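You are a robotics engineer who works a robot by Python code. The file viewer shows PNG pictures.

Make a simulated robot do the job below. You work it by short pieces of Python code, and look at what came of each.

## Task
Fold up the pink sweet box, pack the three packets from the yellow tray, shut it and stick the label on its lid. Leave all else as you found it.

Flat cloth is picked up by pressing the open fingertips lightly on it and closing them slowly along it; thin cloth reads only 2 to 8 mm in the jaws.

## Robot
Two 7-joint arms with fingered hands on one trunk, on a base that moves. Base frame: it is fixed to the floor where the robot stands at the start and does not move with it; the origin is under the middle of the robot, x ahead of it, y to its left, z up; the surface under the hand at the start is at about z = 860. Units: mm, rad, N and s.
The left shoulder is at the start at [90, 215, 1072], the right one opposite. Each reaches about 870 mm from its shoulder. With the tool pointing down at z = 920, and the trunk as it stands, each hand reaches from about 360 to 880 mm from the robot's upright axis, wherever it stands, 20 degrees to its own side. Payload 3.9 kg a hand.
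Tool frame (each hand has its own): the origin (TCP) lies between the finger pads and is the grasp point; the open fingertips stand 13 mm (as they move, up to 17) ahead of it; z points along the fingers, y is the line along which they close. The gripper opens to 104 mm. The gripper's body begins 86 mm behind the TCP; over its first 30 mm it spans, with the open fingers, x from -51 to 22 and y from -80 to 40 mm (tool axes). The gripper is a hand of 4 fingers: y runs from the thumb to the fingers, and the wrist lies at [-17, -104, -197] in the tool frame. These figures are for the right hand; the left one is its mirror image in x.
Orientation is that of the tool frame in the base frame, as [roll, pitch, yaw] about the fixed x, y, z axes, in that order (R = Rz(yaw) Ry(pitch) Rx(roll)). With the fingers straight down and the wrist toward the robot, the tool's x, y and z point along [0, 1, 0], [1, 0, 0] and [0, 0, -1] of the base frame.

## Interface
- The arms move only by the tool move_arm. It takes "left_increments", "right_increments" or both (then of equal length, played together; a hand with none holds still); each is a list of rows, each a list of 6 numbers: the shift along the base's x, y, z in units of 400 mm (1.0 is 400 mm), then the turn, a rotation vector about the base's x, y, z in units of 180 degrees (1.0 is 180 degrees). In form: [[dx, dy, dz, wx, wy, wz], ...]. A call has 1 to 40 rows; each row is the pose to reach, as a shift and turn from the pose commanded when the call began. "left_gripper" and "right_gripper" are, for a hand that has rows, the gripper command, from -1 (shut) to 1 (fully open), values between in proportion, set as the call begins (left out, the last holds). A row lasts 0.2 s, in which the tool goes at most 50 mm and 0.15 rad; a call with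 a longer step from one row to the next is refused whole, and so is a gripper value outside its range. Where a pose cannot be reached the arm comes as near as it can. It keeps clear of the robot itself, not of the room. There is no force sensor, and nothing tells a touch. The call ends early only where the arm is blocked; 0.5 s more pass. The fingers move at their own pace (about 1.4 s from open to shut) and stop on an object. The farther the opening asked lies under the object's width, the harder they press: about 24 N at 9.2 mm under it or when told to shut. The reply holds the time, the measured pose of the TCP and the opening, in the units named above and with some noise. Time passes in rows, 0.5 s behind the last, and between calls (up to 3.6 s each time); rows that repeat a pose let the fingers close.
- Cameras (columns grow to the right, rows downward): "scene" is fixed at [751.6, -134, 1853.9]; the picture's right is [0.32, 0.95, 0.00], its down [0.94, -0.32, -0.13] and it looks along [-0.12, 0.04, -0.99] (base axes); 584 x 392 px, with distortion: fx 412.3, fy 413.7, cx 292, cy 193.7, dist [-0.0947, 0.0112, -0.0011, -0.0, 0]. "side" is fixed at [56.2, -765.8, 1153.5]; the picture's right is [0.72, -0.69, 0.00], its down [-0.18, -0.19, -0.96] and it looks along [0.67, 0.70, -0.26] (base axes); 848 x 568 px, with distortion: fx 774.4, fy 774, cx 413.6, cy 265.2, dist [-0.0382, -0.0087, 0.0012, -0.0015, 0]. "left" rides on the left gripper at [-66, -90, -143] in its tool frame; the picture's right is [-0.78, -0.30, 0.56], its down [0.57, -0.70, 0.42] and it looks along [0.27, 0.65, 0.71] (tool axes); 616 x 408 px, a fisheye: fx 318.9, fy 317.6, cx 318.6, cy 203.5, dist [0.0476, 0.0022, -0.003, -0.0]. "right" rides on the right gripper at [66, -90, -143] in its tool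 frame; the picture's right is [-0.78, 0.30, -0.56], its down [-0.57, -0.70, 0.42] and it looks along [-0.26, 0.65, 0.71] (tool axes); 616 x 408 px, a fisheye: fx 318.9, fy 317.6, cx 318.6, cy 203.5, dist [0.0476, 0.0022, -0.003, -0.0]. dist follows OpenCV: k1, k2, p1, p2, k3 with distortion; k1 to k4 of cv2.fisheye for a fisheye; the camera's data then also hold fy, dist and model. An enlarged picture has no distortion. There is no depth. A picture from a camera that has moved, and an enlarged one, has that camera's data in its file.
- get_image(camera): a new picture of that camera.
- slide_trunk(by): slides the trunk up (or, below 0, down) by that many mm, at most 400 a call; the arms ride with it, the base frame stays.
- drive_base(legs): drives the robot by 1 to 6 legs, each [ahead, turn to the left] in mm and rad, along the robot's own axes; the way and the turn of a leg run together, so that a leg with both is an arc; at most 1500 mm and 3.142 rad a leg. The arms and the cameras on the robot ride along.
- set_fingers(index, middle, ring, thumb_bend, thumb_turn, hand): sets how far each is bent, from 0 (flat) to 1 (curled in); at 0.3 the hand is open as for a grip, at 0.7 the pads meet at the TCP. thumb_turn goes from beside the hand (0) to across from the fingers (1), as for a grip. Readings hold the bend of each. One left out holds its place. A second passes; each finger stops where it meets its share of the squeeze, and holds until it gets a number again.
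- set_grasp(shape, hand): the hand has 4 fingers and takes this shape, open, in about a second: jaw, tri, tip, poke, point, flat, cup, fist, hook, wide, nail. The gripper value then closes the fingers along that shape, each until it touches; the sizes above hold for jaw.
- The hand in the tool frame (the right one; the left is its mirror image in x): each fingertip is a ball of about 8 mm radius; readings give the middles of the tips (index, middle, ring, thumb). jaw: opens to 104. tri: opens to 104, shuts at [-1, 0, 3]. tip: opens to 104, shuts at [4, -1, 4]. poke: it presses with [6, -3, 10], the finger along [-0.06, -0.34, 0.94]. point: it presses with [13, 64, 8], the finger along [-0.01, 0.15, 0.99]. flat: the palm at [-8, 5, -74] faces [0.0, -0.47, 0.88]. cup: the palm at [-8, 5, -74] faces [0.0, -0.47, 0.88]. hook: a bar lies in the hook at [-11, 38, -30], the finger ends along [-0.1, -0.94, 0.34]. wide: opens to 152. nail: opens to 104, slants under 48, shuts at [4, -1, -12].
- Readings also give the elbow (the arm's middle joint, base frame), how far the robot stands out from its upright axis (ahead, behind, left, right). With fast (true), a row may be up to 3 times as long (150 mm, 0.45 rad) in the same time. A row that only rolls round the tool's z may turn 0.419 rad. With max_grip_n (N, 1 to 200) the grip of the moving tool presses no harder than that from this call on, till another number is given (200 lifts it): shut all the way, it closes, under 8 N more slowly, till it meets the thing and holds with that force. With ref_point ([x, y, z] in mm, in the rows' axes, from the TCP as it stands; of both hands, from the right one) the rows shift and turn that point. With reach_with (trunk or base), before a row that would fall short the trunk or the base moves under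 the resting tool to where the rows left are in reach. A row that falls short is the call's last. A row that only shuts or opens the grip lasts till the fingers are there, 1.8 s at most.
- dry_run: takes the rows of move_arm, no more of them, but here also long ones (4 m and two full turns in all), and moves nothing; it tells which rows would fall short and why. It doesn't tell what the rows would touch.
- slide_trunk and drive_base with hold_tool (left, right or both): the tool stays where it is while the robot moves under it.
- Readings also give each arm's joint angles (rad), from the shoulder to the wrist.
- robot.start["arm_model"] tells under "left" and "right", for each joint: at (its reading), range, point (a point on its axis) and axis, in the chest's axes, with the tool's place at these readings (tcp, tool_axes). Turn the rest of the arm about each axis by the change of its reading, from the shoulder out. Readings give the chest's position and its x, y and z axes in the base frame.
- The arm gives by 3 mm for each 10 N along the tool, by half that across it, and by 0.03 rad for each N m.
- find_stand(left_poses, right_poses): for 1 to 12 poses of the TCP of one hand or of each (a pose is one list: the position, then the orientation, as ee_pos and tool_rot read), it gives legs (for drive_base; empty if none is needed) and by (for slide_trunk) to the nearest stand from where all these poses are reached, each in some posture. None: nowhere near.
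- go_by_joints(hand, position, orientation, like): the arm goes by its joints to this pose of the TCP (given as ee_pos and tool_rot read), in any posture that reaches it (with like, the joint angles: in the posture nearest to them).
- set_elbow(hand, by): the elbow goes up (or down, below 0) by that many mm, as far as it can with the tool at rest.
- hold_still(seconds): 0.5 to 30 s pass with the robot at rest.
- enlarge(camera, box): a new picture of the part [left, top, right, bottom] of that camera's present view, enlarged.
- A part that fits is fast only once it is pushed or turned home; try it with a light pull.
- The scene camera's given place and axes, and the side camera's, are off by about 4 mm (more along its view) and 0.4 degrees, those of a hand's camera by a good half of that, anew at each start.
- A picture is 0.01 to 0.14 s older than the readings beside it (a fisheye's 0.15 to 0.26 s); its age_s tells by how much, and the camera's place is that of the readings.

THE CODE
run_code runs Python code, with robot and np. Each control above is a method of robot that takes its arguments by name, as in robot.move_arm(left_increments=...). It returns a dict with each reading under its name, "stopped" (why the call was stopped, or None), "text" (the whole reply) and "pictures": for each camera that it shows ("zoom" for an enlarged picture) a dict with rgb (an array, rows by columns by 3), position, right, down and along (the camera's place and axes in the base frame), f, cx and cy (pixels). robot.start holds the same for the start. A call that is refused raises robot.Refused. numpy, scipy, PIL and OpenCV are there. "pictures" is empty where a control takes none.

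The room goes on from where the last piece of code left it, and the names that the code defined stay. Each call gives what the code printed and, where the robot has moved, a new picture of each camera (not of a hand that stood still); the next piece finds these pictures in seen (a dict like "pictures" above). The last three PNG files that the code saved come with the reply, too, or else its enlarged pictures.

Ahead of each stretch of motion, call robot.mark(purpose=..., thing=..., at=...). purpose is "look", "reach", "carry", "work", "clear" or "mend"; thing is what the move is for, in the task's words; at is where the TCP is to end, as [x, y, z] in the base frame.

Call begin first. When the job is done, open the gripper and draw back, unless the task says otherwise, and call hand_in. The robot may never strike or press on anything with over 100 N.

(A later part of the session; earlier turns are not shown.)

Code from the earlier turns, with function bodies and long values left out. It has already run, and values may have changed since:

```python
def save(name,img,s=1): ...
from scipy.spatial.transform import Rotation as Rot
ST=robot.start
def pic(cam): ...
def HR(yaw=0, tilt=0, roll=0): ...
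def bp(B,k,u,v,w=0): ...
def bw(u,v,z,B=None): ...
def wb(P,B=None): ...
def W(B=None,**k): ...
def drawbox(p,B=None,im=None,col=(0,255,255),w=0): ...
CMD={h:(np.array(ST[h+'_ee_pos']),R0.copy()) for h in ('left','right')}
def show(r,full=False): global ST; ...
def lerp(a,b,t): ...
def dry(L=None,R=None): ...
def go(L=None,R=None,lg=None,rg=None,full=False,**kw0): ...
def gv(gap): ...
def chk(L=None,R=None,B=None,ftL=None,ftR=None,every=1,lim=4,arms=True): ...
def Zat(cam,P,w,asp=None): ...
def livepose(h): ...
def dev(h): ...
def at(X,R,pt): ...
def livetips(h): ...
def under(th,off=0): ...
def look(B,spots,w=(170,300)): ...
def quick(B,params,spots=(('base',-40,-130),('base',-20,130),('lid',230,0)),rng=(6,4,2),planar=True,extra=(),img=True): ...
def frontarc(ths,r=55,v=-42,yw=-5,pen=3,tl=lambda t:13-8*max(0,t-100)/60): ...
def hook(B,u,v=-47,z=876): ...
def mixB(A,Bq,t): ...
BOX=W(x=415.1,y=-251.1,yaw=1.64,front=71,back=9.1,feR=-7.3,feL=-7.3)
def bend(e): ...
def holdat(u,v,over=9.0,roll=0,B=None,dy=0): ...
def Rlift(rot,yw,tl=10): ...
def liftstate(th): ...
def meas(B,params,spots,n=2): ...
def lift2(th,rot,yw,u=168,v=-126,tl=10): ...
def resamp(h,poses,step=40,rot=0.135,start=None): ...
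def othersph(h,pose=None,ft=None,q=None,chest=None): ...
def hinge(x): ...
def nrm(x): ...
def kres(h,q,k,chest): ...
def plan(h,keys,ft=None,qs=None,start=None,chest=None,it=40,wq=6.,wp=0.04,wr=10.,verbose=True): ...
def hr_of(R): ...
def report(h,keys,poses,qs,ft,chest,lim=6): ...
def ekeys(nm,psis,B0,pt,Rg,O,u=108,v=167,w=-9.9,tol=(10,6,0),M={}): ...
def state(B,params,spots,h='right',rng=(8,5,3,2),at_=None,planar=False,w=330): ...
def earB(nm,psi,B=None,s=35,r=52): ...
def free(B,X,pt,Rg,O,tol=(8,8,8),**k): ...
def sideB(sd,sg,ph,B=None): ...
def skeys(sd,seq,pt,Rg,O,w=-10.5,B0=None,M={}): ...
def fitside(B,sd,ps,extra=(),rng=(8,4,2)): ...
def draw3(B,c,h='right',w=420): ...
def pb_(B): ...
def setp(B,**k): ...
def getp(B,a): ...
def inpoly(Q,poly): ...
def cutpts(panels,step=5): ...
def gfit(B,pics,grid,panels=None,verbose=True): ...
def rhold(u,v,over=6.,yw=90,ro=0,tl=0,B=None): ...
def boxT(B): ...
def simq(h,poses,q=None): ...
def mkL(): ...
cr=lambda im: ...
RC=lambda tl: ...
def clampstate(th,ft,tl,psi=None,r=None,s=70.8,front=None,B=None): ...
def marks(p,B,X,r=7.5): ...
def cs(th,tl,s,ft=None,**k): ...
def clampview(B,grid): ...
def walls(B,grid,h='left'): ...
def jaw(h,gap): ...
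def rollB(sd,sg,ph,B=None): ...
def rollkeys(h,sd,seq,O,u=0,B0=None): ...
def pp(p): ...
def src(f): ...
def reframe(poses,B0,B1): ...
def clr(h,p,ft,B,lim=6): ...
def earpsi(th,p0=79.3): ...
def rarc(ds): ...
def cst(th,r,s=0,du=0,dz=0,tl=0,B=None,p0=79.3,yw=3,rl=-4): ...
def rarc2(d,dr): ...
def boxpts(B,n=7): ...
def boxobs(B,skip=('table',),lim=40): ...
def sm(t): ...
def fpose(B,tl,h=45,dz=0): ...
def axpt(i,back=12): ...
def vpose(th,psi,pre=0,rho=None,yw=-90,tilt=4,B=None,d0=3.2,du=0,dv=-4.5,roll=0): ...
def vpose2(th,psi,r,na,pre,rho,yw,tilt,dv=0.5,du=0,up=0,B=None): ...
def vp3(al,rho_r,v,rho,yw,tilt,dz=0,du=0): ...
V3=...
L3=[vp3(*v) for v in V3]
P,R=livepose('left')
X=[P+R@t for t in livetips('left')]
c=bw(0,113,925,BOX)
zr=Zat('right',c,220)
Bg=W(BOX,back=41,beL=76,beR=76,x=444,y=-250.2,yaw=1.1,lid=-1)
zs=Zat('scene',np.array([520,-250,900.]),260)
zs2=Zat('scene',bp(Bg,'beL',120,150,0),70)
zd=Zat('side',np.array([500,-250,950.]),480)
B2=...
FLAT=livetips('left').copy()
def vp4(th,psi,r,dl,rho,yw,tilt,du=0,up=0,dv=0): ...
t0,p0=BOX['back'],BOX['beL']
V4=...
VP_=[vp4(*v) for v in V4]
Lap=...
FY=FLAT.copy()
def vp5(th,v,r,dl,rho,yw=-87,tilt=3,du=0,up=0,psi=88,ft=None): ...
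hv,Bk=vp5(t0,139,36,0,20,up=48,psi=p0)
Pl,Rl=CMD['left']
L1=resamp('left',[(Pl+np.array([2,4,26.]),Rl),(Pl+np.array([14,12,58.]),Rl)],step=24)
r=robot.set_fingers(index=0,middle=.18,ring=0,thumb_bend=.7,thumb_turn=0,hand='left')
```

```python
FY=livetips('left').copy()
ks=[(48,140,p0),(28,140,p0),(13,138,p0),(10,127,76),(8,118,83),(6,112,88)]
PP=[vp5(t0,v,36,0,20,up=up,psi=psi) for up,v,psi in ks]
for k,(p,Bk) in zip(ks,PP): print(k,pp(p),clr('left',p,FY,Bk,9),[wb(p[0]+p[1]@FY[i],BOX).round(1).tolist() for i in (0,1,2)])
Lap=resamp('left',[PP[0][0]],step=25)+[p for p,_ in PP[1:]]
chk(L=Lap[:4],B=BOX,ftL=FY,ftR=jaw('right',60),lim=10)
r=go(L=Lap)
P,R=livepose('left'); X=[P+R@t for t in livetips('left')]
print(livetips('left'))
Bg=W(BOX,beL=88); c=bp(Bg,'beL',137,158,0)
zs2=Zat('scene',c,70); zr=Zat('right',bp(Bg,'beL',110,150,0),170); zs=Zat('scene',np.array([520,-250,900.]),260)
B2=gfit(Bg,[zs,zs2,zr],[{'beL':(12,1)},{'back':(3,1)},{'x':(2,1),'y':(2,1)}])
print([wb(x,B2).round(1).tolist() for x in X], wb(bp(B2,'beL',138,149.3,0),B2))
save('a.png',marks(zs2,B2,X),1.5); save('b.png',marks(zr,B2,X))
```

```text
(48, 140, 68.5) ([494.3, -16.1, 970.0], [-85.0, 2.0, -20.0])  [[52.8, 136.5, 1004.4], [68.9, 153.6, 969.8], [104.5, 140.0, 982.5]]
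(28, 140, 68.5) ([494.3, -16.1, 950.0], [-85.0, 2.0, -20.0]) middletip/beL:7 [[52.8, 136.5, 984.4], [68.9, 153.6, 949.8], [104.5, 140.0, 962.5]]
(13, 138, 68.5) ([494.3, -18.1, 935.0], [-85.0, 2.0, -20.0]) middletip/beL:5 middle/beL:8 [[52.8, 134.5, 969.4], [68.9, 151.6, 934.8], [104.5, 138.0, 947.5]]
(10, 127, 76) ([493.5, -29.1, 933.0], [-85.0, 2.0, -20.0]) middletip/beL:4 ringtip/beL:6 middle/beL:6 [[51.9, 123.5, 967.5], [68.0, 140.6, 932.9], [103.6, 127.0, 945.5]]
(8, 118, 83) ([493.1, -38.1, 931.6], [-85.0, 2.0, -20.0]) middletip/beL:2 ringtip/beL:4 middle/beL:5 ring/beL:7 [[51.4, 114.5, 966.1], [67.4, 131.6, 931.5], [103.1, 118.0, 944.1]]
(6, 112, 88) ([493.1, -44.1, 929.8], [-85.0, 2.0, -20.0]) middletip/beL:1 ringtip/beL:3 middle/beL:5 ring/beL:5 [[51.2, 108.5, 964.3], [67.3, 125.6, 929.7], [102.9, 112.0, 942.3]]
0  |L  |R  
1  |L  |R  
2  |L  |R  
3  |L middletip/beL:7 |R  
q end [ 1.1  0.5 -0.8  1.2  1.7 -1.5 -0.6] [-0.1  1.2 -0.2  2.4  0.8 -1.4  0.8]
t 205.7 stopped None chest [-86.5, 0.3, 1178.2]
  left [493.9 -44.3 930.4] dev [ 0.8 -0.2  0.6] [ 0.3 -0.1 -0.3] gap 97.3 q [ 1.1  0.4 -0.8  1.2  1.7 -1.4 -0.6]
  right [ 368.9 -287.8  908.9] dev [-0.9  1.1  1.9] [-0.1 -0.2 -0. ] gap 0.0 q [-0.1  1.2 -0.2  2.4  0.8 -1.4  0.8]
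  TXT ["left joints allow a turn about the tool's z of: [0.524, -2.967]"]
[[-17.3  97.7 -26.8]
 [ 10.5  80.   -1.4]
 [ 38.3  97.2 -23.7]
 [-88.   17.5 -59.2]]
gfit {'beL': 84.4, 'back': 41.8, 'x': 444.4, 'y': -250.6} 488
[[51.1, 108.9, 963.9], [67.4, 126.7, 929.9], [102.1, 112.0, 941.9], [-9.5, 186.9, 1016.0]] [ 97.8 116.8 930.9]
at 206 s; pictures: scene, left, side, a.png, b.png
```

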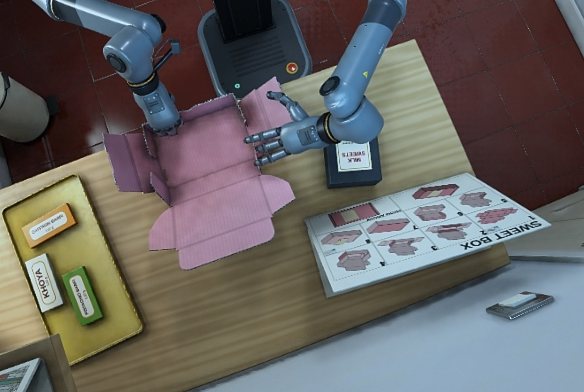

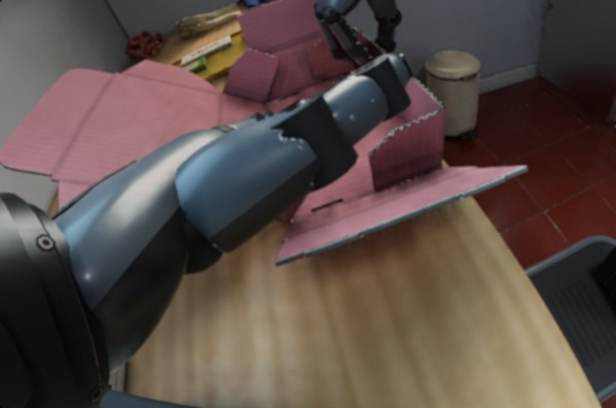

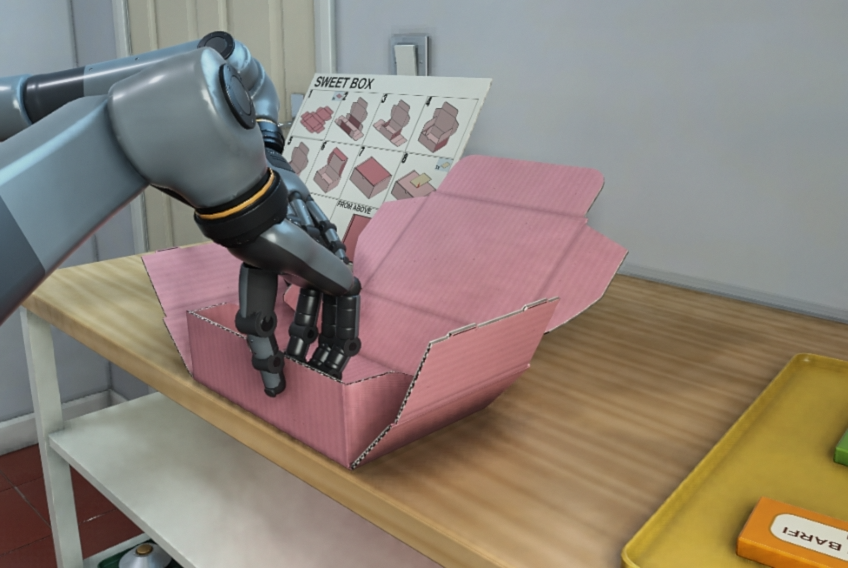

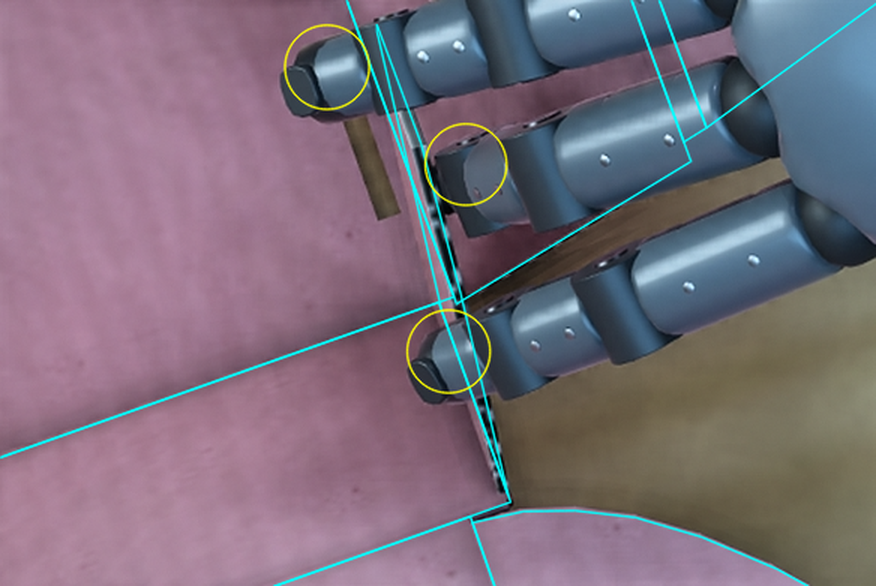

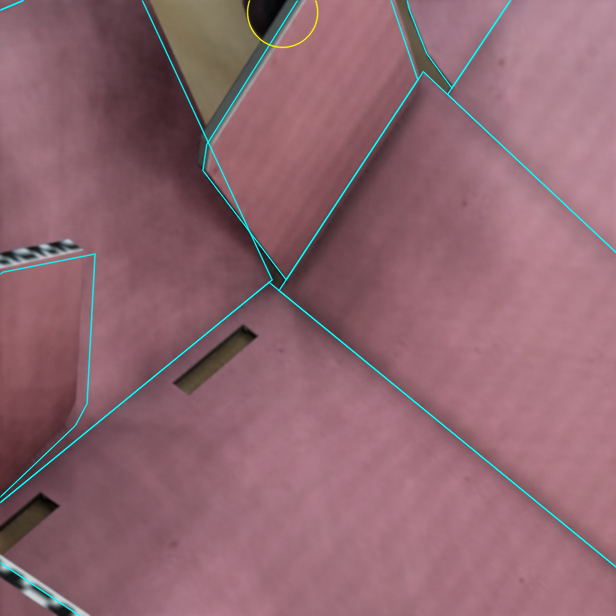

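```python
FY=livetips('left').copy()
BOX.update(beL=84.4)
#    th   v    r   dl  rho  yaw
V5=[(t0,112,40,1.5,20,-87),(47,112,40,3.5,19,-87),(53,112,40,5.5,17,-87),(60,112,40,7.5,15,-87),(67,112.3,40,9,13,-87.5),(74,112.8,40,10,11,-88.5),(81,113.5,40,11,8,-90),(86,114.2,40.3,12,5.5,-91.2),(90.5,114.5,40.6,12.5,3,-92)]
PP=[vp5(th,v,r,dl,rho,yw,psi=86) for th,v,r,dl,rho,yw in V5]
for k,(p,Bk) in zip(V5,PP): print(k,pp(p),clr('left',p,FY,Bk,5),[wb(p[0]+p[1]@FY[i],BOX).round(1).tolist() for i in (0,1,2)])
robot.mark(purpose='work', thing='back wall of the sweet box', at=np.round(PP[-1][0][0]).tolist())
r=go(L=[p for p,_ in PP[:6]])
def vlook(Bg,grid):
    P,R=livepose('left'); X=[P+R@t for t in livetips('left')]
    print(livetips('left')-FY)
    c=bw(15,113,925,Bg)
    zs=Zat('scene',np.array([490,-230,930.]),250); zd=Zat('side',np.array([490,-250,990.]),520); zs2=Zat('scene',c,80); zr=Zat('right',c,220)
    B2=gfit(Bg,[zs,zd,zs2,zr],grid)
    print([wb(x,B2).round(1).tolist() for x in X], wb(bp(B2,'beL',137.5,158,0),B2), wb(bp(B2,'feL',-137,158,0),B2))
    save('a.png',marks(zs2,B2,X),1.4); save('b.png',drawbox(zd,B2)); save('c.png',marks(zr,B2,X),1.3)
    return B2
B2=vlook(W(BOX,back=66,beL=86,beR=78),[{'back':(26,2)},{'x':(4,1),'y':(3,1),'yaw':(2,1)},{'beL':(10,1)},{'back':(3,1),'lid':(2,1)}])
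```

```text
(41.7, 112, 40, 1.5, 20, -87) ([490.7, -43.8, 925.4], [-85.0, 2.0, -20.0]) ringtip/beL:-2 ring/beL:0 middletip/beL:0 middle/beL:3 [[49.0, 108.8, 959.6], [65.3, 126.5, 925.6], [100.1, 112.0, 937.6]]
(47, 112, 40, 3.5, 19, -87) ([483.6, -43.9, 924.7], [-85.0, 2.0, -19.0]) ringtip/beL:-3 ring/beL:-1 middletip/beL:0 middle/beL:3 [[41.4, 108.8, 958.8], [58.2, 126.5, 925.1], [92.8, 112.0, 937.7]]
(53, 112, 40, 5.5, 17, -87) ([475.7, -44.1, 922.6], [-85.0, 2.0, -17.0]) ringtip/beL:-4 ring/beL:-3 middletip/beL:0 middle/beL:3 [[32.2, 108.8, 956.7], [50.3, 126.5, 923.6], [84.4, 112.0, 937.4]]
(60, 112, 40, 7.5, 15, -87) ([466.2, -44.2, 919.6], [-85.0, 2.0, -15.0]) ringtip/beL:-5 ring/beL:-5 middletip/beL:0 middle/beL:3 thumb/inL:4 [[21.6, 108.8, 953.6], [40.8, 126.5, 921.2], [74.4, 112.0, 936.1]]
(67, 112.3, 40, 9, 13, -87.5) ([457.6, -43.7, 915.8], [-86.0, 2.0, -13.0]) ring/beL:-6 ringtip/beL:-5 thumb/inL:-4 middletip/beL:0 middle/beL:4 [[10.9, 109.6, 949.8], [31.4, 127.1, 918.0], [64.3, 112.3, 934.2]]
(74, 112.8, 40, 10, 11, -88.5) ([450.0, -42.6, 911.1], [-87.0, 3.0, -11.0]) thumb/inL:-10 ring/beL:-7 ringtip/beL:-6 middletip/beL:1 middle/beL:4 [[0.5, 111.1, 945.3], [22.4, 128.1, 914.2], [54.4, 112.8, 931.5]]
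(81, 113.5, 40, 11, 8, -90) ([443.9, -40.9, 904.6], [-89.0, 3.0, -8.0]) thumb/inL:-14 ring/beL:-7 ringtip/beL:-6 middletip/beL:3 [[-9.8, 113.2, 938.6], [14.1, 129.5, 908.6], [44.8, 113.5, 927.7]]
(86, 114.2, 40.3, 12, 5.5, -91.2) ([440.0, -39.5, 898.8], [-90.0, 3.0, -6.0]) thumb/inL:-11 ringtip/beL:-7 ring/beL:-6 indextip/feL:2 middletip/beL:4 [[-17.1, 115.1, 932.4], [8.4, 130.8, 903.5], [37.9, 114.2, 923.9]]
(90.5, 114.5, 40.6, 12.5, 3, -92) ([436.5, -38.8, 893.6], [-91.0, 3.0, -3.0]) ringtip/beL:-7 ring/beL:-6 indextip/feL:-5 thumb/inL:-4 index/feL:-1 middletip/beL:4 [[-23.5, 116.2, 926.5], [3.5, 131.5, 898.7], [31.9, 114.5, 920.4]]
t 207.4 stopped None chest [-85.9, 0.8, 1177.4]
  left [450.2 -42.8 913.8] dev [ 0.2 -0.2  2.7] [-0.8 -0.5 -0.2] gap 94.7 q [ 1.   0.6 -0.8  1.6  1.6 -1.2 -0.5]
  right [ 368.9 -287.8  908.9] dev [-0.9  1.1  1.9] [-0.1 -0.3 -0. ] gap 0.0 q [-0.1  1.2 -0.2  2.4  0.8 -1.4  0.8]
  TXT ["left joints allow a turn about the tool's z of: [1.222, -3.665]"]
[[-0.2  0.8 -0.6]
 [-0.4 -1.   1.2]
 [ 0.7  1.5 -1.6]
 [ 3.3  1.7  0.2]]
gfit {'back': 76.1, 'x': 444.1, 'y': -250.2, 'yaw': 0.9, 'beL': 83.6, 'lid': -2.6} 916
[[0.5, 111.4, 950.8], [22.1, 129.5, 917.7], [55.6, 112.2, 938.3], [-62.4, 191.1, 989.1]] [ 46.2 118.3 933.8] [-32.7 115.2 926.8]
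at 207 s; pictures: scene, left, side, a.png, b.png, c.png
```

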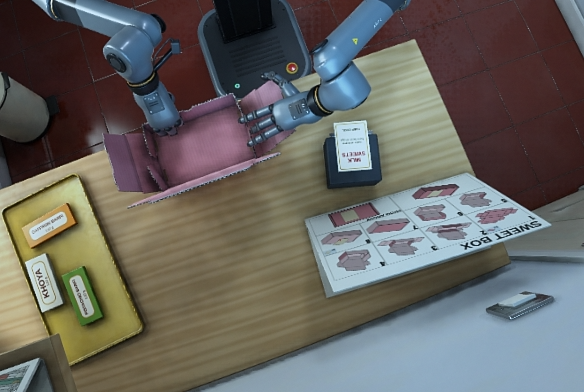

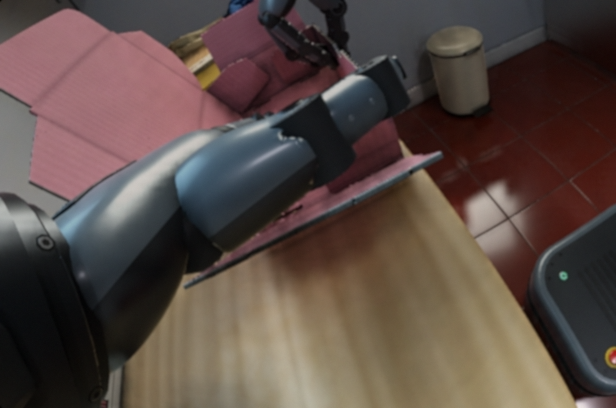

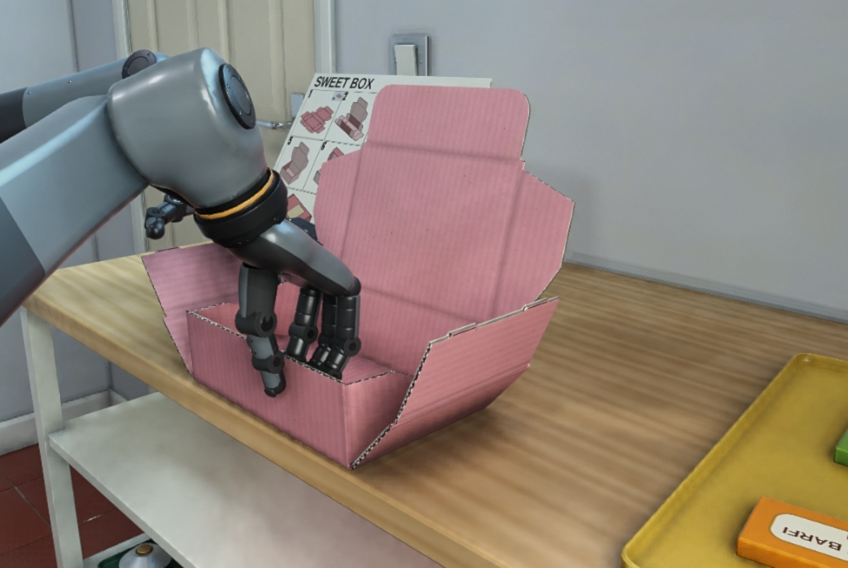

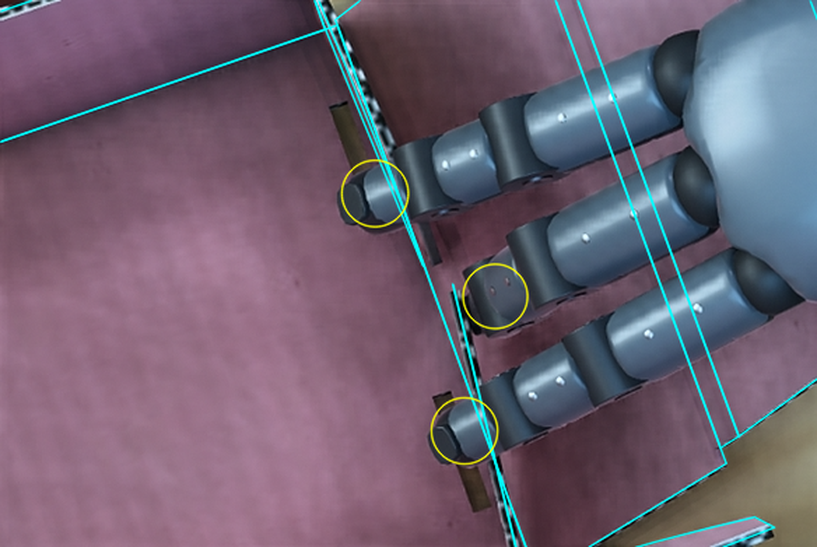

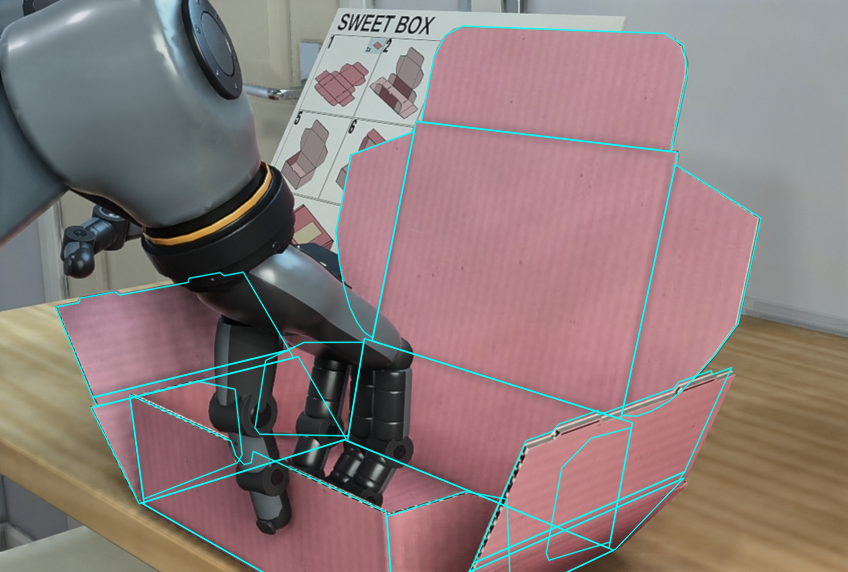

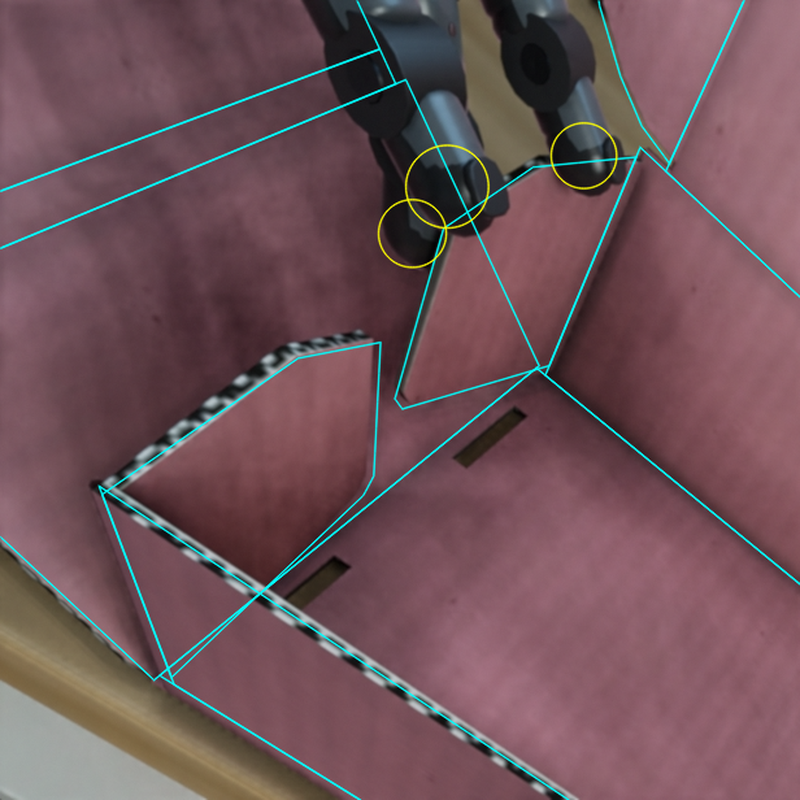

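```python
def vp6(u,v,z,rho,yw,tilt=3):
    a=np.radians(BOX['yaw']); ev=np.array([-np.sin(a),np.cos(a),0])
    R=Rot.from_rotvec(ev*np.radians(rho)).as_matrix()@HR(yw+BOX['yaw'],tilt,0)
    return at(bw(u,v,z,BOX),R,FY[2])
V6=[(46,112.6,927.8,7.5,-89.5),(39.5,112.5,923.8,3.5,-91),(35,112.5,920.6,-1,-92.5),(34,112.5,917.8,-5.5,-93)]
PP=[vp6(*v) for v in V6]
for k,p in zip(V6,PP): print(k,pp(p),[wb(p[0]+p[1]@FY[i],BOX).round(1).tolist() for i in (0,1,2)])
r=go(L=PP)
B2=vlook(W(BOX,back=87,beL=86,beR=84,feL=85,lid=-1),[{'back':(14,2)},{'x':(4,1),'y':(3,1),'yaw':(2,1)},{'beL':(8,1)},{'feL':(8,1)},{'front':(4,1)},{'back':(3,1),'lid':(2,1)},{'sideL':(10,2)}])
```

```text
(46, 112.6, 927.8, 7.5, -89.5) ([444.5, -42.2, 904.4], [-88.0, 3.0, -8.0]) [[-8.7, 111.8, 938.2], [15.3, 128.4, 908.5], [46.0, 112.6, 927.8]]
(39.5, 112.5, 923.8, 3.5, -91) ([442.2, -41.3, 897.4], [-90.0, 3.0, -4.0]) [[-15.8, 113.2, 930.4], [10.6, 129.0, 902.4], [39.5, 112.5, 923.8]]
(35, 112.5, 920.6, -1, -92.5) ([442.4, -40.4, 891.3], [-92.0, 3.0, 1.0]) [[-20.6, 114.6, 922.8], [8.4, 129.7, 897.0], [35.0, 112.5, 920.6]]
(34, 112.5, 917.8, -5.5, -93) ([444.7, -40.0, 886.0], [-92.0, 3.0, 5.0]) [[-21.6, 115.1, 915.7], [9.4, 130.0, 892.2], [34.0, 112.5, 917.8]]
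t 208.8 stopped None chest [-86.0, 0.4, 1177.5]
  left [445.2 -41.7 888.8] dev [ 0.5 -1.7  2.8] [-1.4 -0.4 -0.2] gap 95.2 q [ 0.9  0.7 -0.9  1.8  1.4 -1.1 -0.6]
  right [ 368.7 -287.8  908.9] dev [-1.1  1.1  1.9] [ 0.1 -0.3 -0. ] gap 0.0 q [-0.1  1.2 -0.2  2.4  0.8 -1.4  0.8]
  TXT ["left joints allow a turn about the tool's z of: [2.793, -2.443]"]
[[-0.3  3.7 -5.2]
 [ 0.3  1.8  0.3]
 [-0.   2.9 -4.1]
 [ 3.3  1.6 -0.4]]
gfit {'back': 87.2, 'x': 443.6, 'y': -249.9, 'yaw': 0.7, 'beL': 85.4, 'feL': 82.6, 'front': 87.9, 'lid': -0.7, 'sideL': 33.1} 830
[[-24.9, 109.0, 926.9], [7.5, 124.8, 898.7], [31.0, 107.2, 929.3], [-89.6, 196.5, 942.3]] [ 32.6 116.9 927.1] [-32.  119.1 926.1]
at 209 s; pictures: scene, left, side, a.png, b.png, c.png
```

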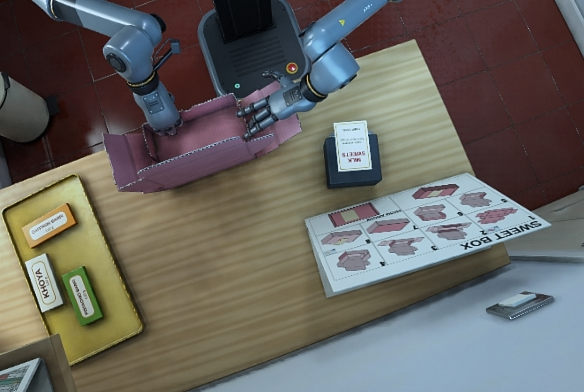

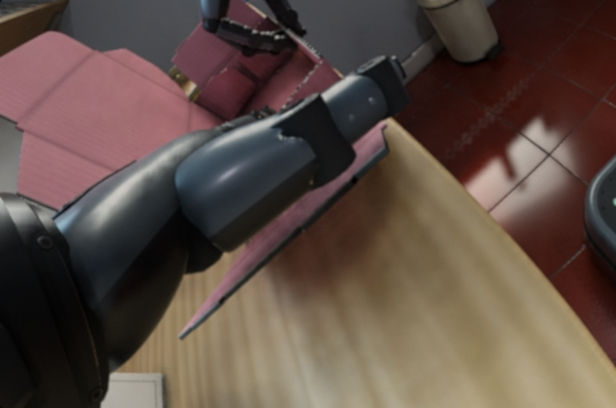

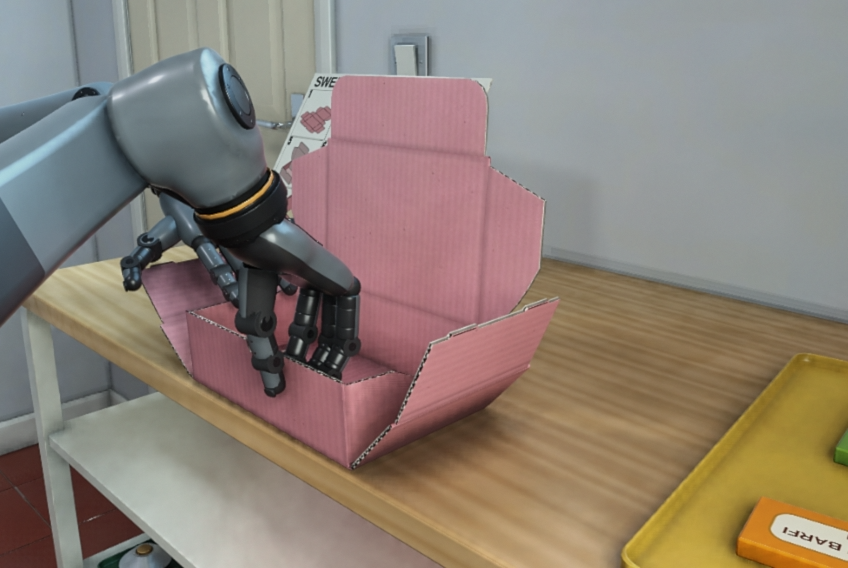

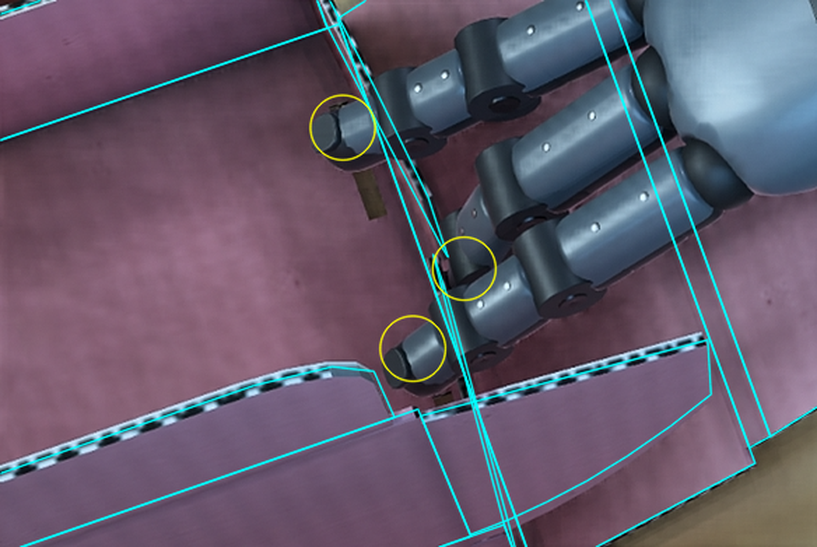

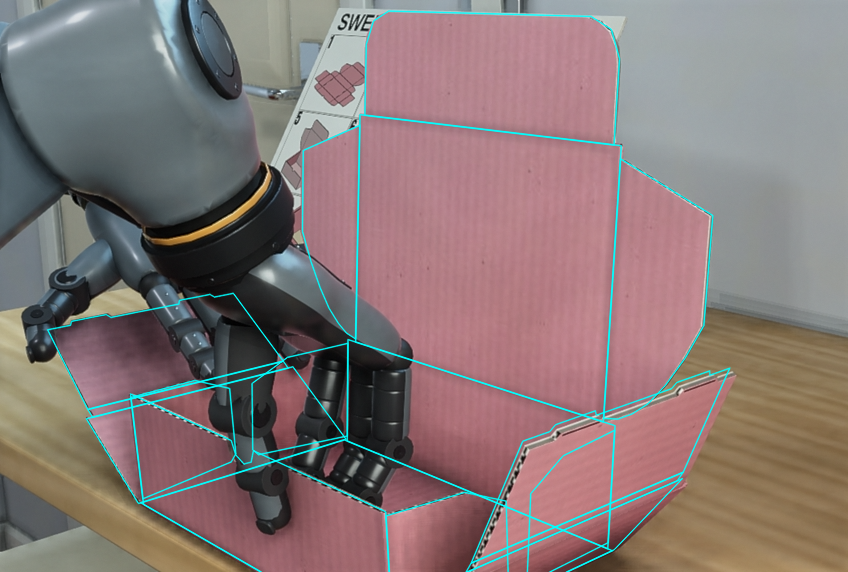

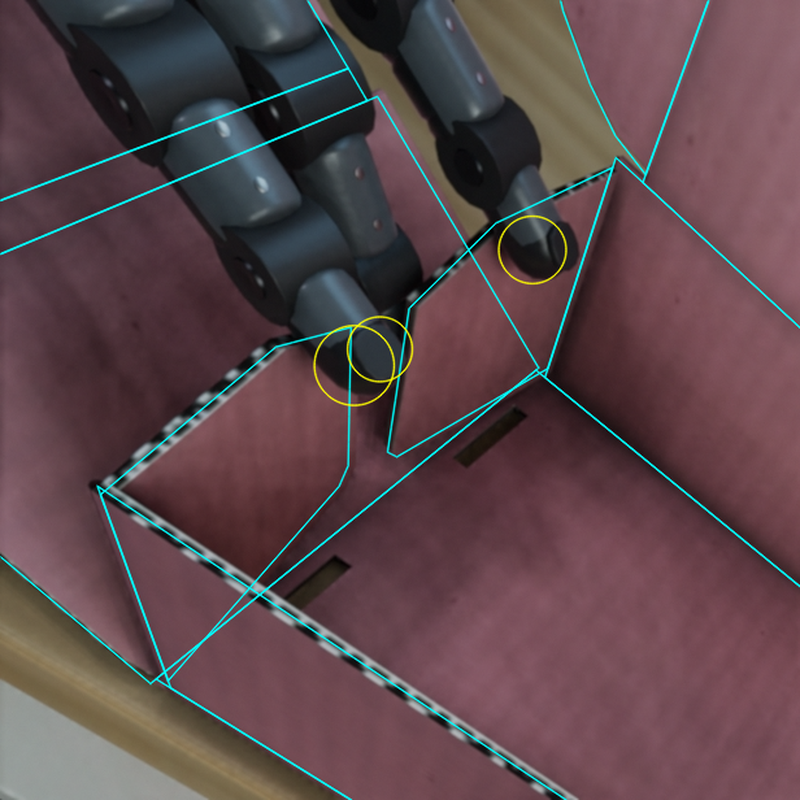

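```python
BOX.update({k:round(float(B2[k]),1) for k in B2})
BOX.update(feR=85,beR=84)
print(BOX)
OL=othersph('left',livepose('left'),livetips('left'))
SEQ2=[(54,14,61,60,0,44,75),(66,15,62,60,0,46,77),(78,17,62,60,0,48,80),(88,21,60,60,0,50,83),(90,29,55,60,0,51,85),(90,39,50,60,0,52,86),(90,50,46.5,60,0,51,87),(88.5,63,44.5,60,45,50,88),(88,82,44.5,60,38,42,90),(88,100,45.5,60,31,35,90),(88,116,45,50,31,25,90),(88,130,44,42,31,16,90),(88,145,43,32,30,7,90),(89,160,42,21,29,1,90),(90,180,41,9,28,0,90)]
B0=W(BOX,front=88,back=88,feR=90,beR=90)
ks=rollkeys('right','R',SEQ2,OL,0,B0)
print({k:(v if k in('touch','m','M','wR','j6') else type(v)) for k,v in ks[0].items()})
print({k:(v if k in('touch','m','M','wR','j6') else type(v)) for k,v in ks[8].items()})
pS,qS,cost=plan('right',ks,start=False,it=40)
for s,p in zip(SEQ2,pS): print(s[:4],pp(p),clr('right',p,jaw('right',s[3]),rollB('R',s[0],s[1],B0),4))
```

```text
{'x': 443.6, 'y': -249.9, 'yaw': 0.7, 'z': 861.5, 'front': 87.9, 'back': 87.2, 'lid': -0.7, 'tuck': 0.0, 'feL': 82.6, 'beL': 85.4, 'sideL': 33.1, 'rimL': 1.6, 'inL': 1.6, 'wingL': 0.0, 'feR': 85, 'beR': 84, 'sideR': 51.2, 'rimR': 7.5, 'inR': 7.5, 'wingR': 0.0}
{'B': <class 'dict'>, 'ft': <class 'numpy.ndarray'>, 'touch': [('inR', array([-10.7,  38.1,   4.5]), (10, -252.5, -11), (8, 3, 0))], 'M': {'inR': -0.5, 'sideR': -0.5, 'rimR': 2, 'base': 5, 'feR': -1, 'beR': -1}, 'O': <class 'numpy.ndarray'>, 'R': <class 'numpy.ndarray'>, 'wR': 4.0, 'guess': <class 'tuple'>, 'n': <class 'str'>}
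{'B': <class 'dict'>, 'ft': <class 'numpy.ndarray'>, 'touch': [('inR', array([-10.7,  38.1,   4.5]), (10, -236.0, -9.3), (8, 3, 0)), ('sideR', array([ -0.2, -38.5,   2.8]), (0, -154.5, -9.9), (10, 4, 0))], 'M': {'inR': -0.5, 'sideR': -0.5, 'rimR': 2, 'base': 5, 'feR': -1, 'beR': -1}, 'O': <class 'numpy.ndarray'>, 'R': <class 'numpy.ndarray'>, 'wR': 4.0, 'guess': <class 'tuple'>, 'n': <class 'str'>}
cost 30.6
0 54,14,g60 [ 440. -474.  956.] [ 86.  37. -15.]  inR[   8. -256.  -11.] | index/inR:-1 indextip/inR:0 middle/inR:1 middletip/inR:2  q [ 0.4  1.1  0.1  0.9  2.3 -1.8 -1.7]
1 66,15,g60 [ 442. -447.  967.] [ 87.  40. -12.]  inR[  10. -253.  -11.] | indextip/inR:-1 index/inR:-0 middle/inR:1 middletip/inR:2  q [ 0.4  1.1  0.1  1.   2.3 -1.8 -1.6]
2 78,17,g60 [ 443. -416.  973.] [ 88.  42. -10.]  inR[  10. -253.  -11.] | indextip/inR:-1 index/inR:1 middletip/inR:2 middle/inR:3  q [ 0.4  1.   0.1  1.   2.3 -1.8 -1.5]
3 88,21,g60 [ 443. -388.  971.] [88. 45. -7.]  inR[  10. -251.  -11.] | indextip/inR:-1 middletip/inR:2 index/inR:3 middle/inR:5  q [ 0.4  1.   0.1  1.1  2.3 -1.8 -1.5]
4 90,29,g60 [ 442. -376.  964.] [87. 46. -6.]  inR[  10. -246.  -11.] | indextip/inR:-1 middletip/inR:2 index/inR:4 middle/inR:6  q [ 0.4  0.9  0.2  1.1  2.3 -1.8 -1.5]
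5 90,39,g60 [ 442. -369.  956.] [86. 48. -5.]  inR[  10. -242.  -11.] | indextip/inR:-1 middletip/inR:2 index/inR:4  q [ 0.4  0.9  0.2  1.1  2.3 -1.8 -1.5]
6 90,50,g60 [ 442. -362.  948.] [86. 49. -4.]  inR[  10. -238.  -11.] | indextip/inR:-0 middletip/inR:2 index/inR:5  q [ 0.4  0.9  0.2  1.1  2.2 -1.8 -1.5]
7 88.5,63,g60 [ 444. -355.  941.] [86. 50. -4.]  inR[  12. -239.  -11.] sideR[  -3. -165.  -10.] | indextip/inR:-0 thumbtip/sideR:0 middletip/inR:2 thumbtip/feR:5 index/inR:5 thumb/sideR:6  q [ 0.4  0.8  0.2  1.1  2.2 -1.8 -1.5]
8 88,82,g60 [ 444. -352.  929.] [87. 43. -2.]  inR[  12. -237.   -9.] sideR[  -2. -156.  -10.] | indextip/inR:-1 thumbtip/sideR:0 middletip/inR:0 ringtip/inR:4 index/inR:4 thumbtip/feR:5 thumb/sideR:5 middle/inR:6  q [ 0.4  0.8  0.2  1.1  2.1 -1.8 -1.4]
9 88,100,g60 [ 444. -348.  918.] [89. 36. -2.]  inR[  11. -239.   -9.] sideR[  -1. -148.  -10.] | indextip/inR:-1 thumbtip/sideR:0 middletip/inR:0 ringtip/inR:3 index/inR:4 thumb/sideR:5 thumbtip/feR:5 middle/inR:6 thumbtip/beR:6  q [ 0.4  0.8  0.1  1.2  2.1 -1.8 -1.4]
10 88,116,g50 [ 444. -350.  912.] [90. 29. -2.]  inR[  11. -236.   -9.] sideR[  -1. -148.  -10.] | indextip/inR:-0 thumbtip/sideR:0 middletip/inR:0 ringtip/inR:2 thumb/sideR:4 index/inR:4 thumbtip/feR:5 thumbtip/beR:5 middle/inR:6  q [ 0.4  0.9  0.1  1.3  2.  -1.8 -1.4]
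11 88,130,g42 [ 444. -351.  906.] [91. 22. -1.]  inR[  10. -236.   -9.] sideR[  -0. -147.  -10.] | indextip/inR:-0 thumbtip/sideR:0 middletip/inR:0 ringtip/inR:2 thumb/sideR:4 index/inR:4 thumbtip/feR:5 thumbtip/beR:5 middle/inR:6  q [ 0.4  0.9  0.1  1.3  1.9 -1.8 -1.4]
12 88,145,g32 [ 444. -354.  902.] [92. 16. -1.]  inR[  10. -234.   -9.] sideR[   0. -147.  -10.] | indextip/inR:-0 thumbtip/sideR:-0 middletip/inR:0 ringtip/inR:2 index/inR:4 thumb/sideR:4 thumbtip/beR:5 thumbtip/feR:5 middle/inR:5  q [ 0.4  0.9  0.   1.4  1.8 -1.8 -1.4]
13 89,160,g21 [ 444. -358.  899.] [93. 10. -0.]  inR[   9. -230.   -9.] sideR[   0. -148.  -10.] | indextip/inR:-1 thumbtip/sideR:-0 middletip/inR:0 ringtip/inR:1 index/inR:3 thumb/sideR:3 thumbtip/beR:4 thumbtip/feR:5 middle/inR:5 ring/inR:6  q [ 0.4  0.9 -0.   1.4  1.7 -1.8 -1.4]
14 90,180,g9 [ 445. -364.  893.] [91. 10.  0.]  inR[  10. -230.   -9.] sideR[  -0. -143.  -10.] | ringtip/inR:-0 thumbtip/sideR:0 indextip/inR:0 middletip/inR:0 index/inR:2 ring/inR:2 ringtip/beR:3 indextip/feR:3 middle/inR:4 middletip/beR:4 thumb/sideR:4 thumbtip/feR:4 thumbtip/beR:4 index/feR:5 ring/beR:6  q [ 0.4  0.9 -0.   1.4  1.7 -1.8 -1.4]
(54, 14, 61, 60) ([440.1, -474.5, 955.9], [86.0, 37.0, -15.0]) index/inR:-1 indextip/inR:0 middle/inR:1 middletip/inR:2
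(66, 15, 62, 60) ([442.2, -446.5, 966.8], [87.0, 40.0, -12.0]) indextip/inR:-1 index/inR:-0 middle/inR:1 middletip/inR:2
(78, 17, 62, 60) ([442.6, -416.1, 973.5], [88.0, 42.0, -10.0]) indextip/inR:-1 index/inR:1 middletip/inR:2 middle/inR:3
(88, 21, 60, 60) ([442.9, -387.8, 971.3], [88.0, 45.0, -7.0]) indextip/inR:-1 middletip/inR:2 index/inR:3
(90, 29, 55, 60) ([442.3, -375.9, 964.3], [87.0, 46.0, -6.0]) indextip/inR:-1 middletip/inR:2 index/inR:4
(90, 39, 50, 60) ([441.9, -368.7, 956.2], [86.0, 48.0, -5.0]) indextip/inR:-1 middletip/inR:2
(90, 50, 46.5, 60) ([441.9, -361.9, 948.2], [86.0, 49.0, -4.0]) indextip/inR:-0 middletip/inR:2
(88.5, 63, 44.5, 60) ([443.8, -354.9, 941.4], [86.0, 50.0, -4.0]) indextip/inR:-0 thumbtip/sideR:0 middletip/inR:2
(88, 82, 44.5, 60) ([443.9, -351.6, 929.0], [87.0, 43.0, -2.0]) indextip/inR:-1 thumbtip/sideR:0 middletip/inR:0 ringtip/inR:4
(88, 100, 45.5, 60) ([444.1, -348.1, 917.6], [89.0, 36.0, -2.0]) indextip/inR:-1 thumbtip/sideR:0 middletip/inR:0 ringtip/inR:3
(88, 116, 45, 50) ([444.2, -349.5, 911.5], [90.0, 29.0, -2.0]) indextip/inR:-0 thumbtip/sideR:0 middletip/inR:0 ringtip/inR:2
(88, 130, 44, 42) ([444.3, -351.1, 906.2], [91.0, 22.0, -1.0]) indextip/inR:-0 thumbtip/sideR:0 middletip/inR:0 ringtip/inR:2
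(88, 145, 43, 32) ([444.3, -354.5, 901.8], [92.0, 16.0, -1.0]) indextip/inR:-0 thumbtip/sideR:-0 middletip/inR:0 ringtip/inR:2 index/inR:4 thumb/sideR:4
(89, 160, 42, 21) ([444.3, -358.2, 899.2], [93.0, 10.0, -0.0]) indextip/inR:-1 thumbtip/sideR:-0 middletip/inR:0 ringtip/inR:1 index/inR:3 thumb/sideR:3
(90, 180, 41, 9) ([444.6, -363.6, 893.2], [91.0, 10.0, 0.0]) ringtip/inR:-0 thumbtip/sideR:0 indextip/inR:0 middletip/inR:0 index/inR:2 ring/inR:2 ringtip/beR:3 indextip/feR:3 middle/inR:4 middletip/beR:4 thumb/sideR:4
at 209 s; pictures: scene, side
```

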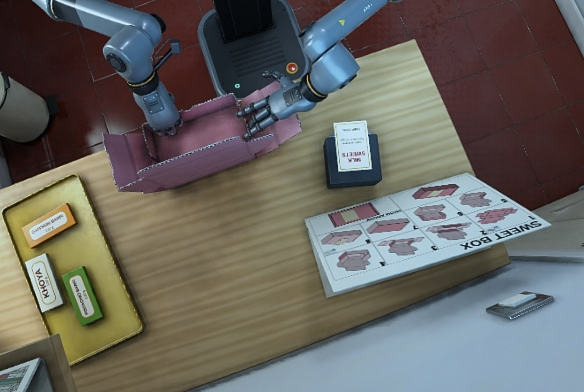

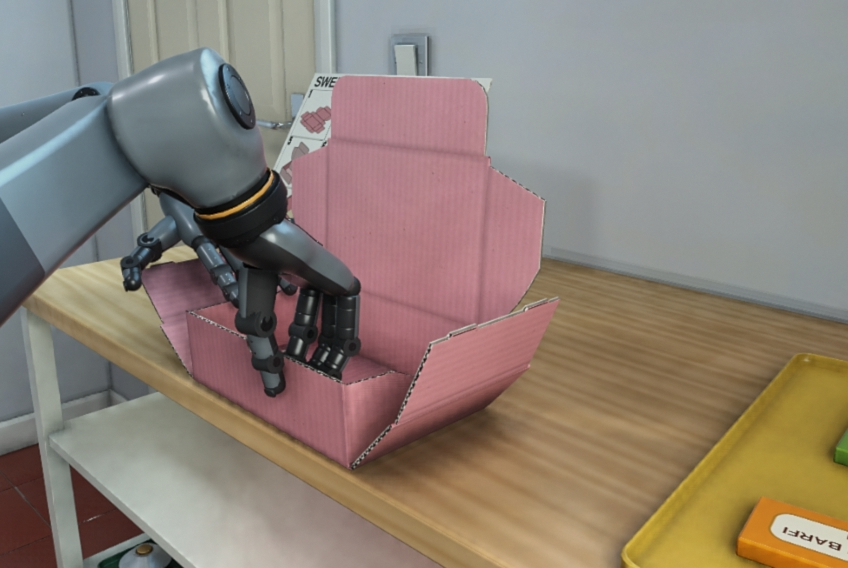

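```python
Pr,Rr=CMD['right']
K=[(Pr+np.array([-2,0,34.]),Rr),(np.array([366,-298,968.]),HR(10,-3,0)),(np.array([388,-355,1008.]),HR(42,8,-3)),(np.array([425,-440,1018.]),HR(72,20,-10)),(np.array([437,-488,996.]),HR(84,28,-14)),(np.array([439.5,-490,960.]),HR(86,34,-16))]
Rap=resamp('right',K,step=30,rot=0.135)
print(len(Rap))
chk(R=Rap,B=BOX,ftL=livetips('left')+np.array([0,-30,-30]),ftR=jaw('right',60),lim=9)
dry(R=Rap+pS)
```

```text
15
0  |L thumb/inL:-13 |R  
1  |L thumb/inL:-13 |R  
2  |L thumb/inL:-13 |R  
3  |L thumb/inL:-13 |R  
4  |L thumb/inL:-13 |R  
5  |L thumb/inL:-13 |R  
6  |L thumb/inL:-13 |R  
7  |L thumb/inL:-13 |R  
8  |L thumb/inL:-13 |R  
9  |L thumb/inL:-13 |R thumbtip/inR:8 
10  |L thumb/inL:-13 |R  
11  |L thumb/inL:-13 |R  
12  |L thumb/inL:-13 |R  
13  |L thumb/inL:-13 |R  
14  |L thumb/inL:-13 |R index/inR:7 indextip/inR:7 
q end [ 0.9  0.7 -0.9  1.8  1.4 -1.1 -0.6] [ 0.5  1.   0.4  0.9  1.9 -1.9 -1.6]
DRY ['every row is in reach']
at 209 s; pictures: scene, side
```

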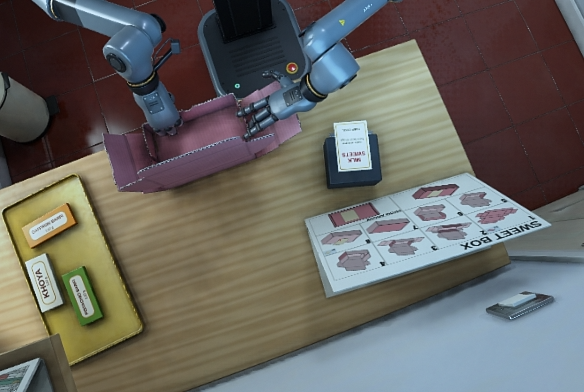

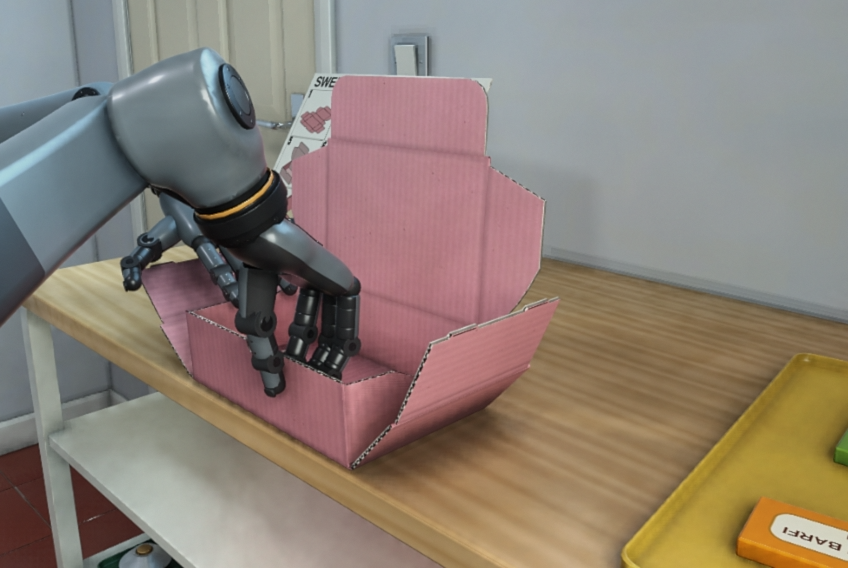

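```python
robot.mark(purpose='clear', thing='front wall of the sweet box', at=np.round(CMD['right'][0]).tolist())
r=go(R=[CMD['right']],rg=gv(60))
B2=vlook(BOX,[{'x':(4,1),'y':(6,1),'yaw':(2,1)},{'back':(8,1)},{'front':(12,1)},{'beL':(8,1)},{'feL':(8,1)}])
```

```text
t 212.1 stopped None chest [-85.9, 0.7, 1177.4]
  left [444.2 -41.4 887.2] dev [-0.5 -1.4  1.2] [-0.7 -0.6 -0.3] gap 94.7 q [ 0.9  0.7 -0.9  1.8  1.4 -1.1 -0.6]
  right [ 371.2 -288.6  906.5] dev [ 1.4  0.3 -0.5] [-0.1 -0.2 -0.2] gap 60.7 q [-0.1  1.2 -0.2  2.4  0.8 -1.4  0.8]
  TXT ["right joints allow a turn about the tool's z of: [1.92, -4.014]"]
[[ 0.1  0.5 -0.3]
 [ 0.  -4.3  1. ]
 [ 0.7  1.8 -2.1]
 [ 3.3  1.6 -0.4]]
gfit {'x': 439.9, 'y': -244.4, 'yaw': -1.0, 'back': 92.5, 'front': 74.5, 'beL': 84.5, 'feL': 73.9} 425
[[-23.3, 108.2, 919.8], [7.8, 128.3, 894.9], [32.7, 106.0, 924.6], [-91.6, 190.7, 939.8]] [ 26.7 117.6 923. ] [-49.5 125.7 933.7]
at 212 s; pictures: scene, right, side, a.png, b.png, c.png
```

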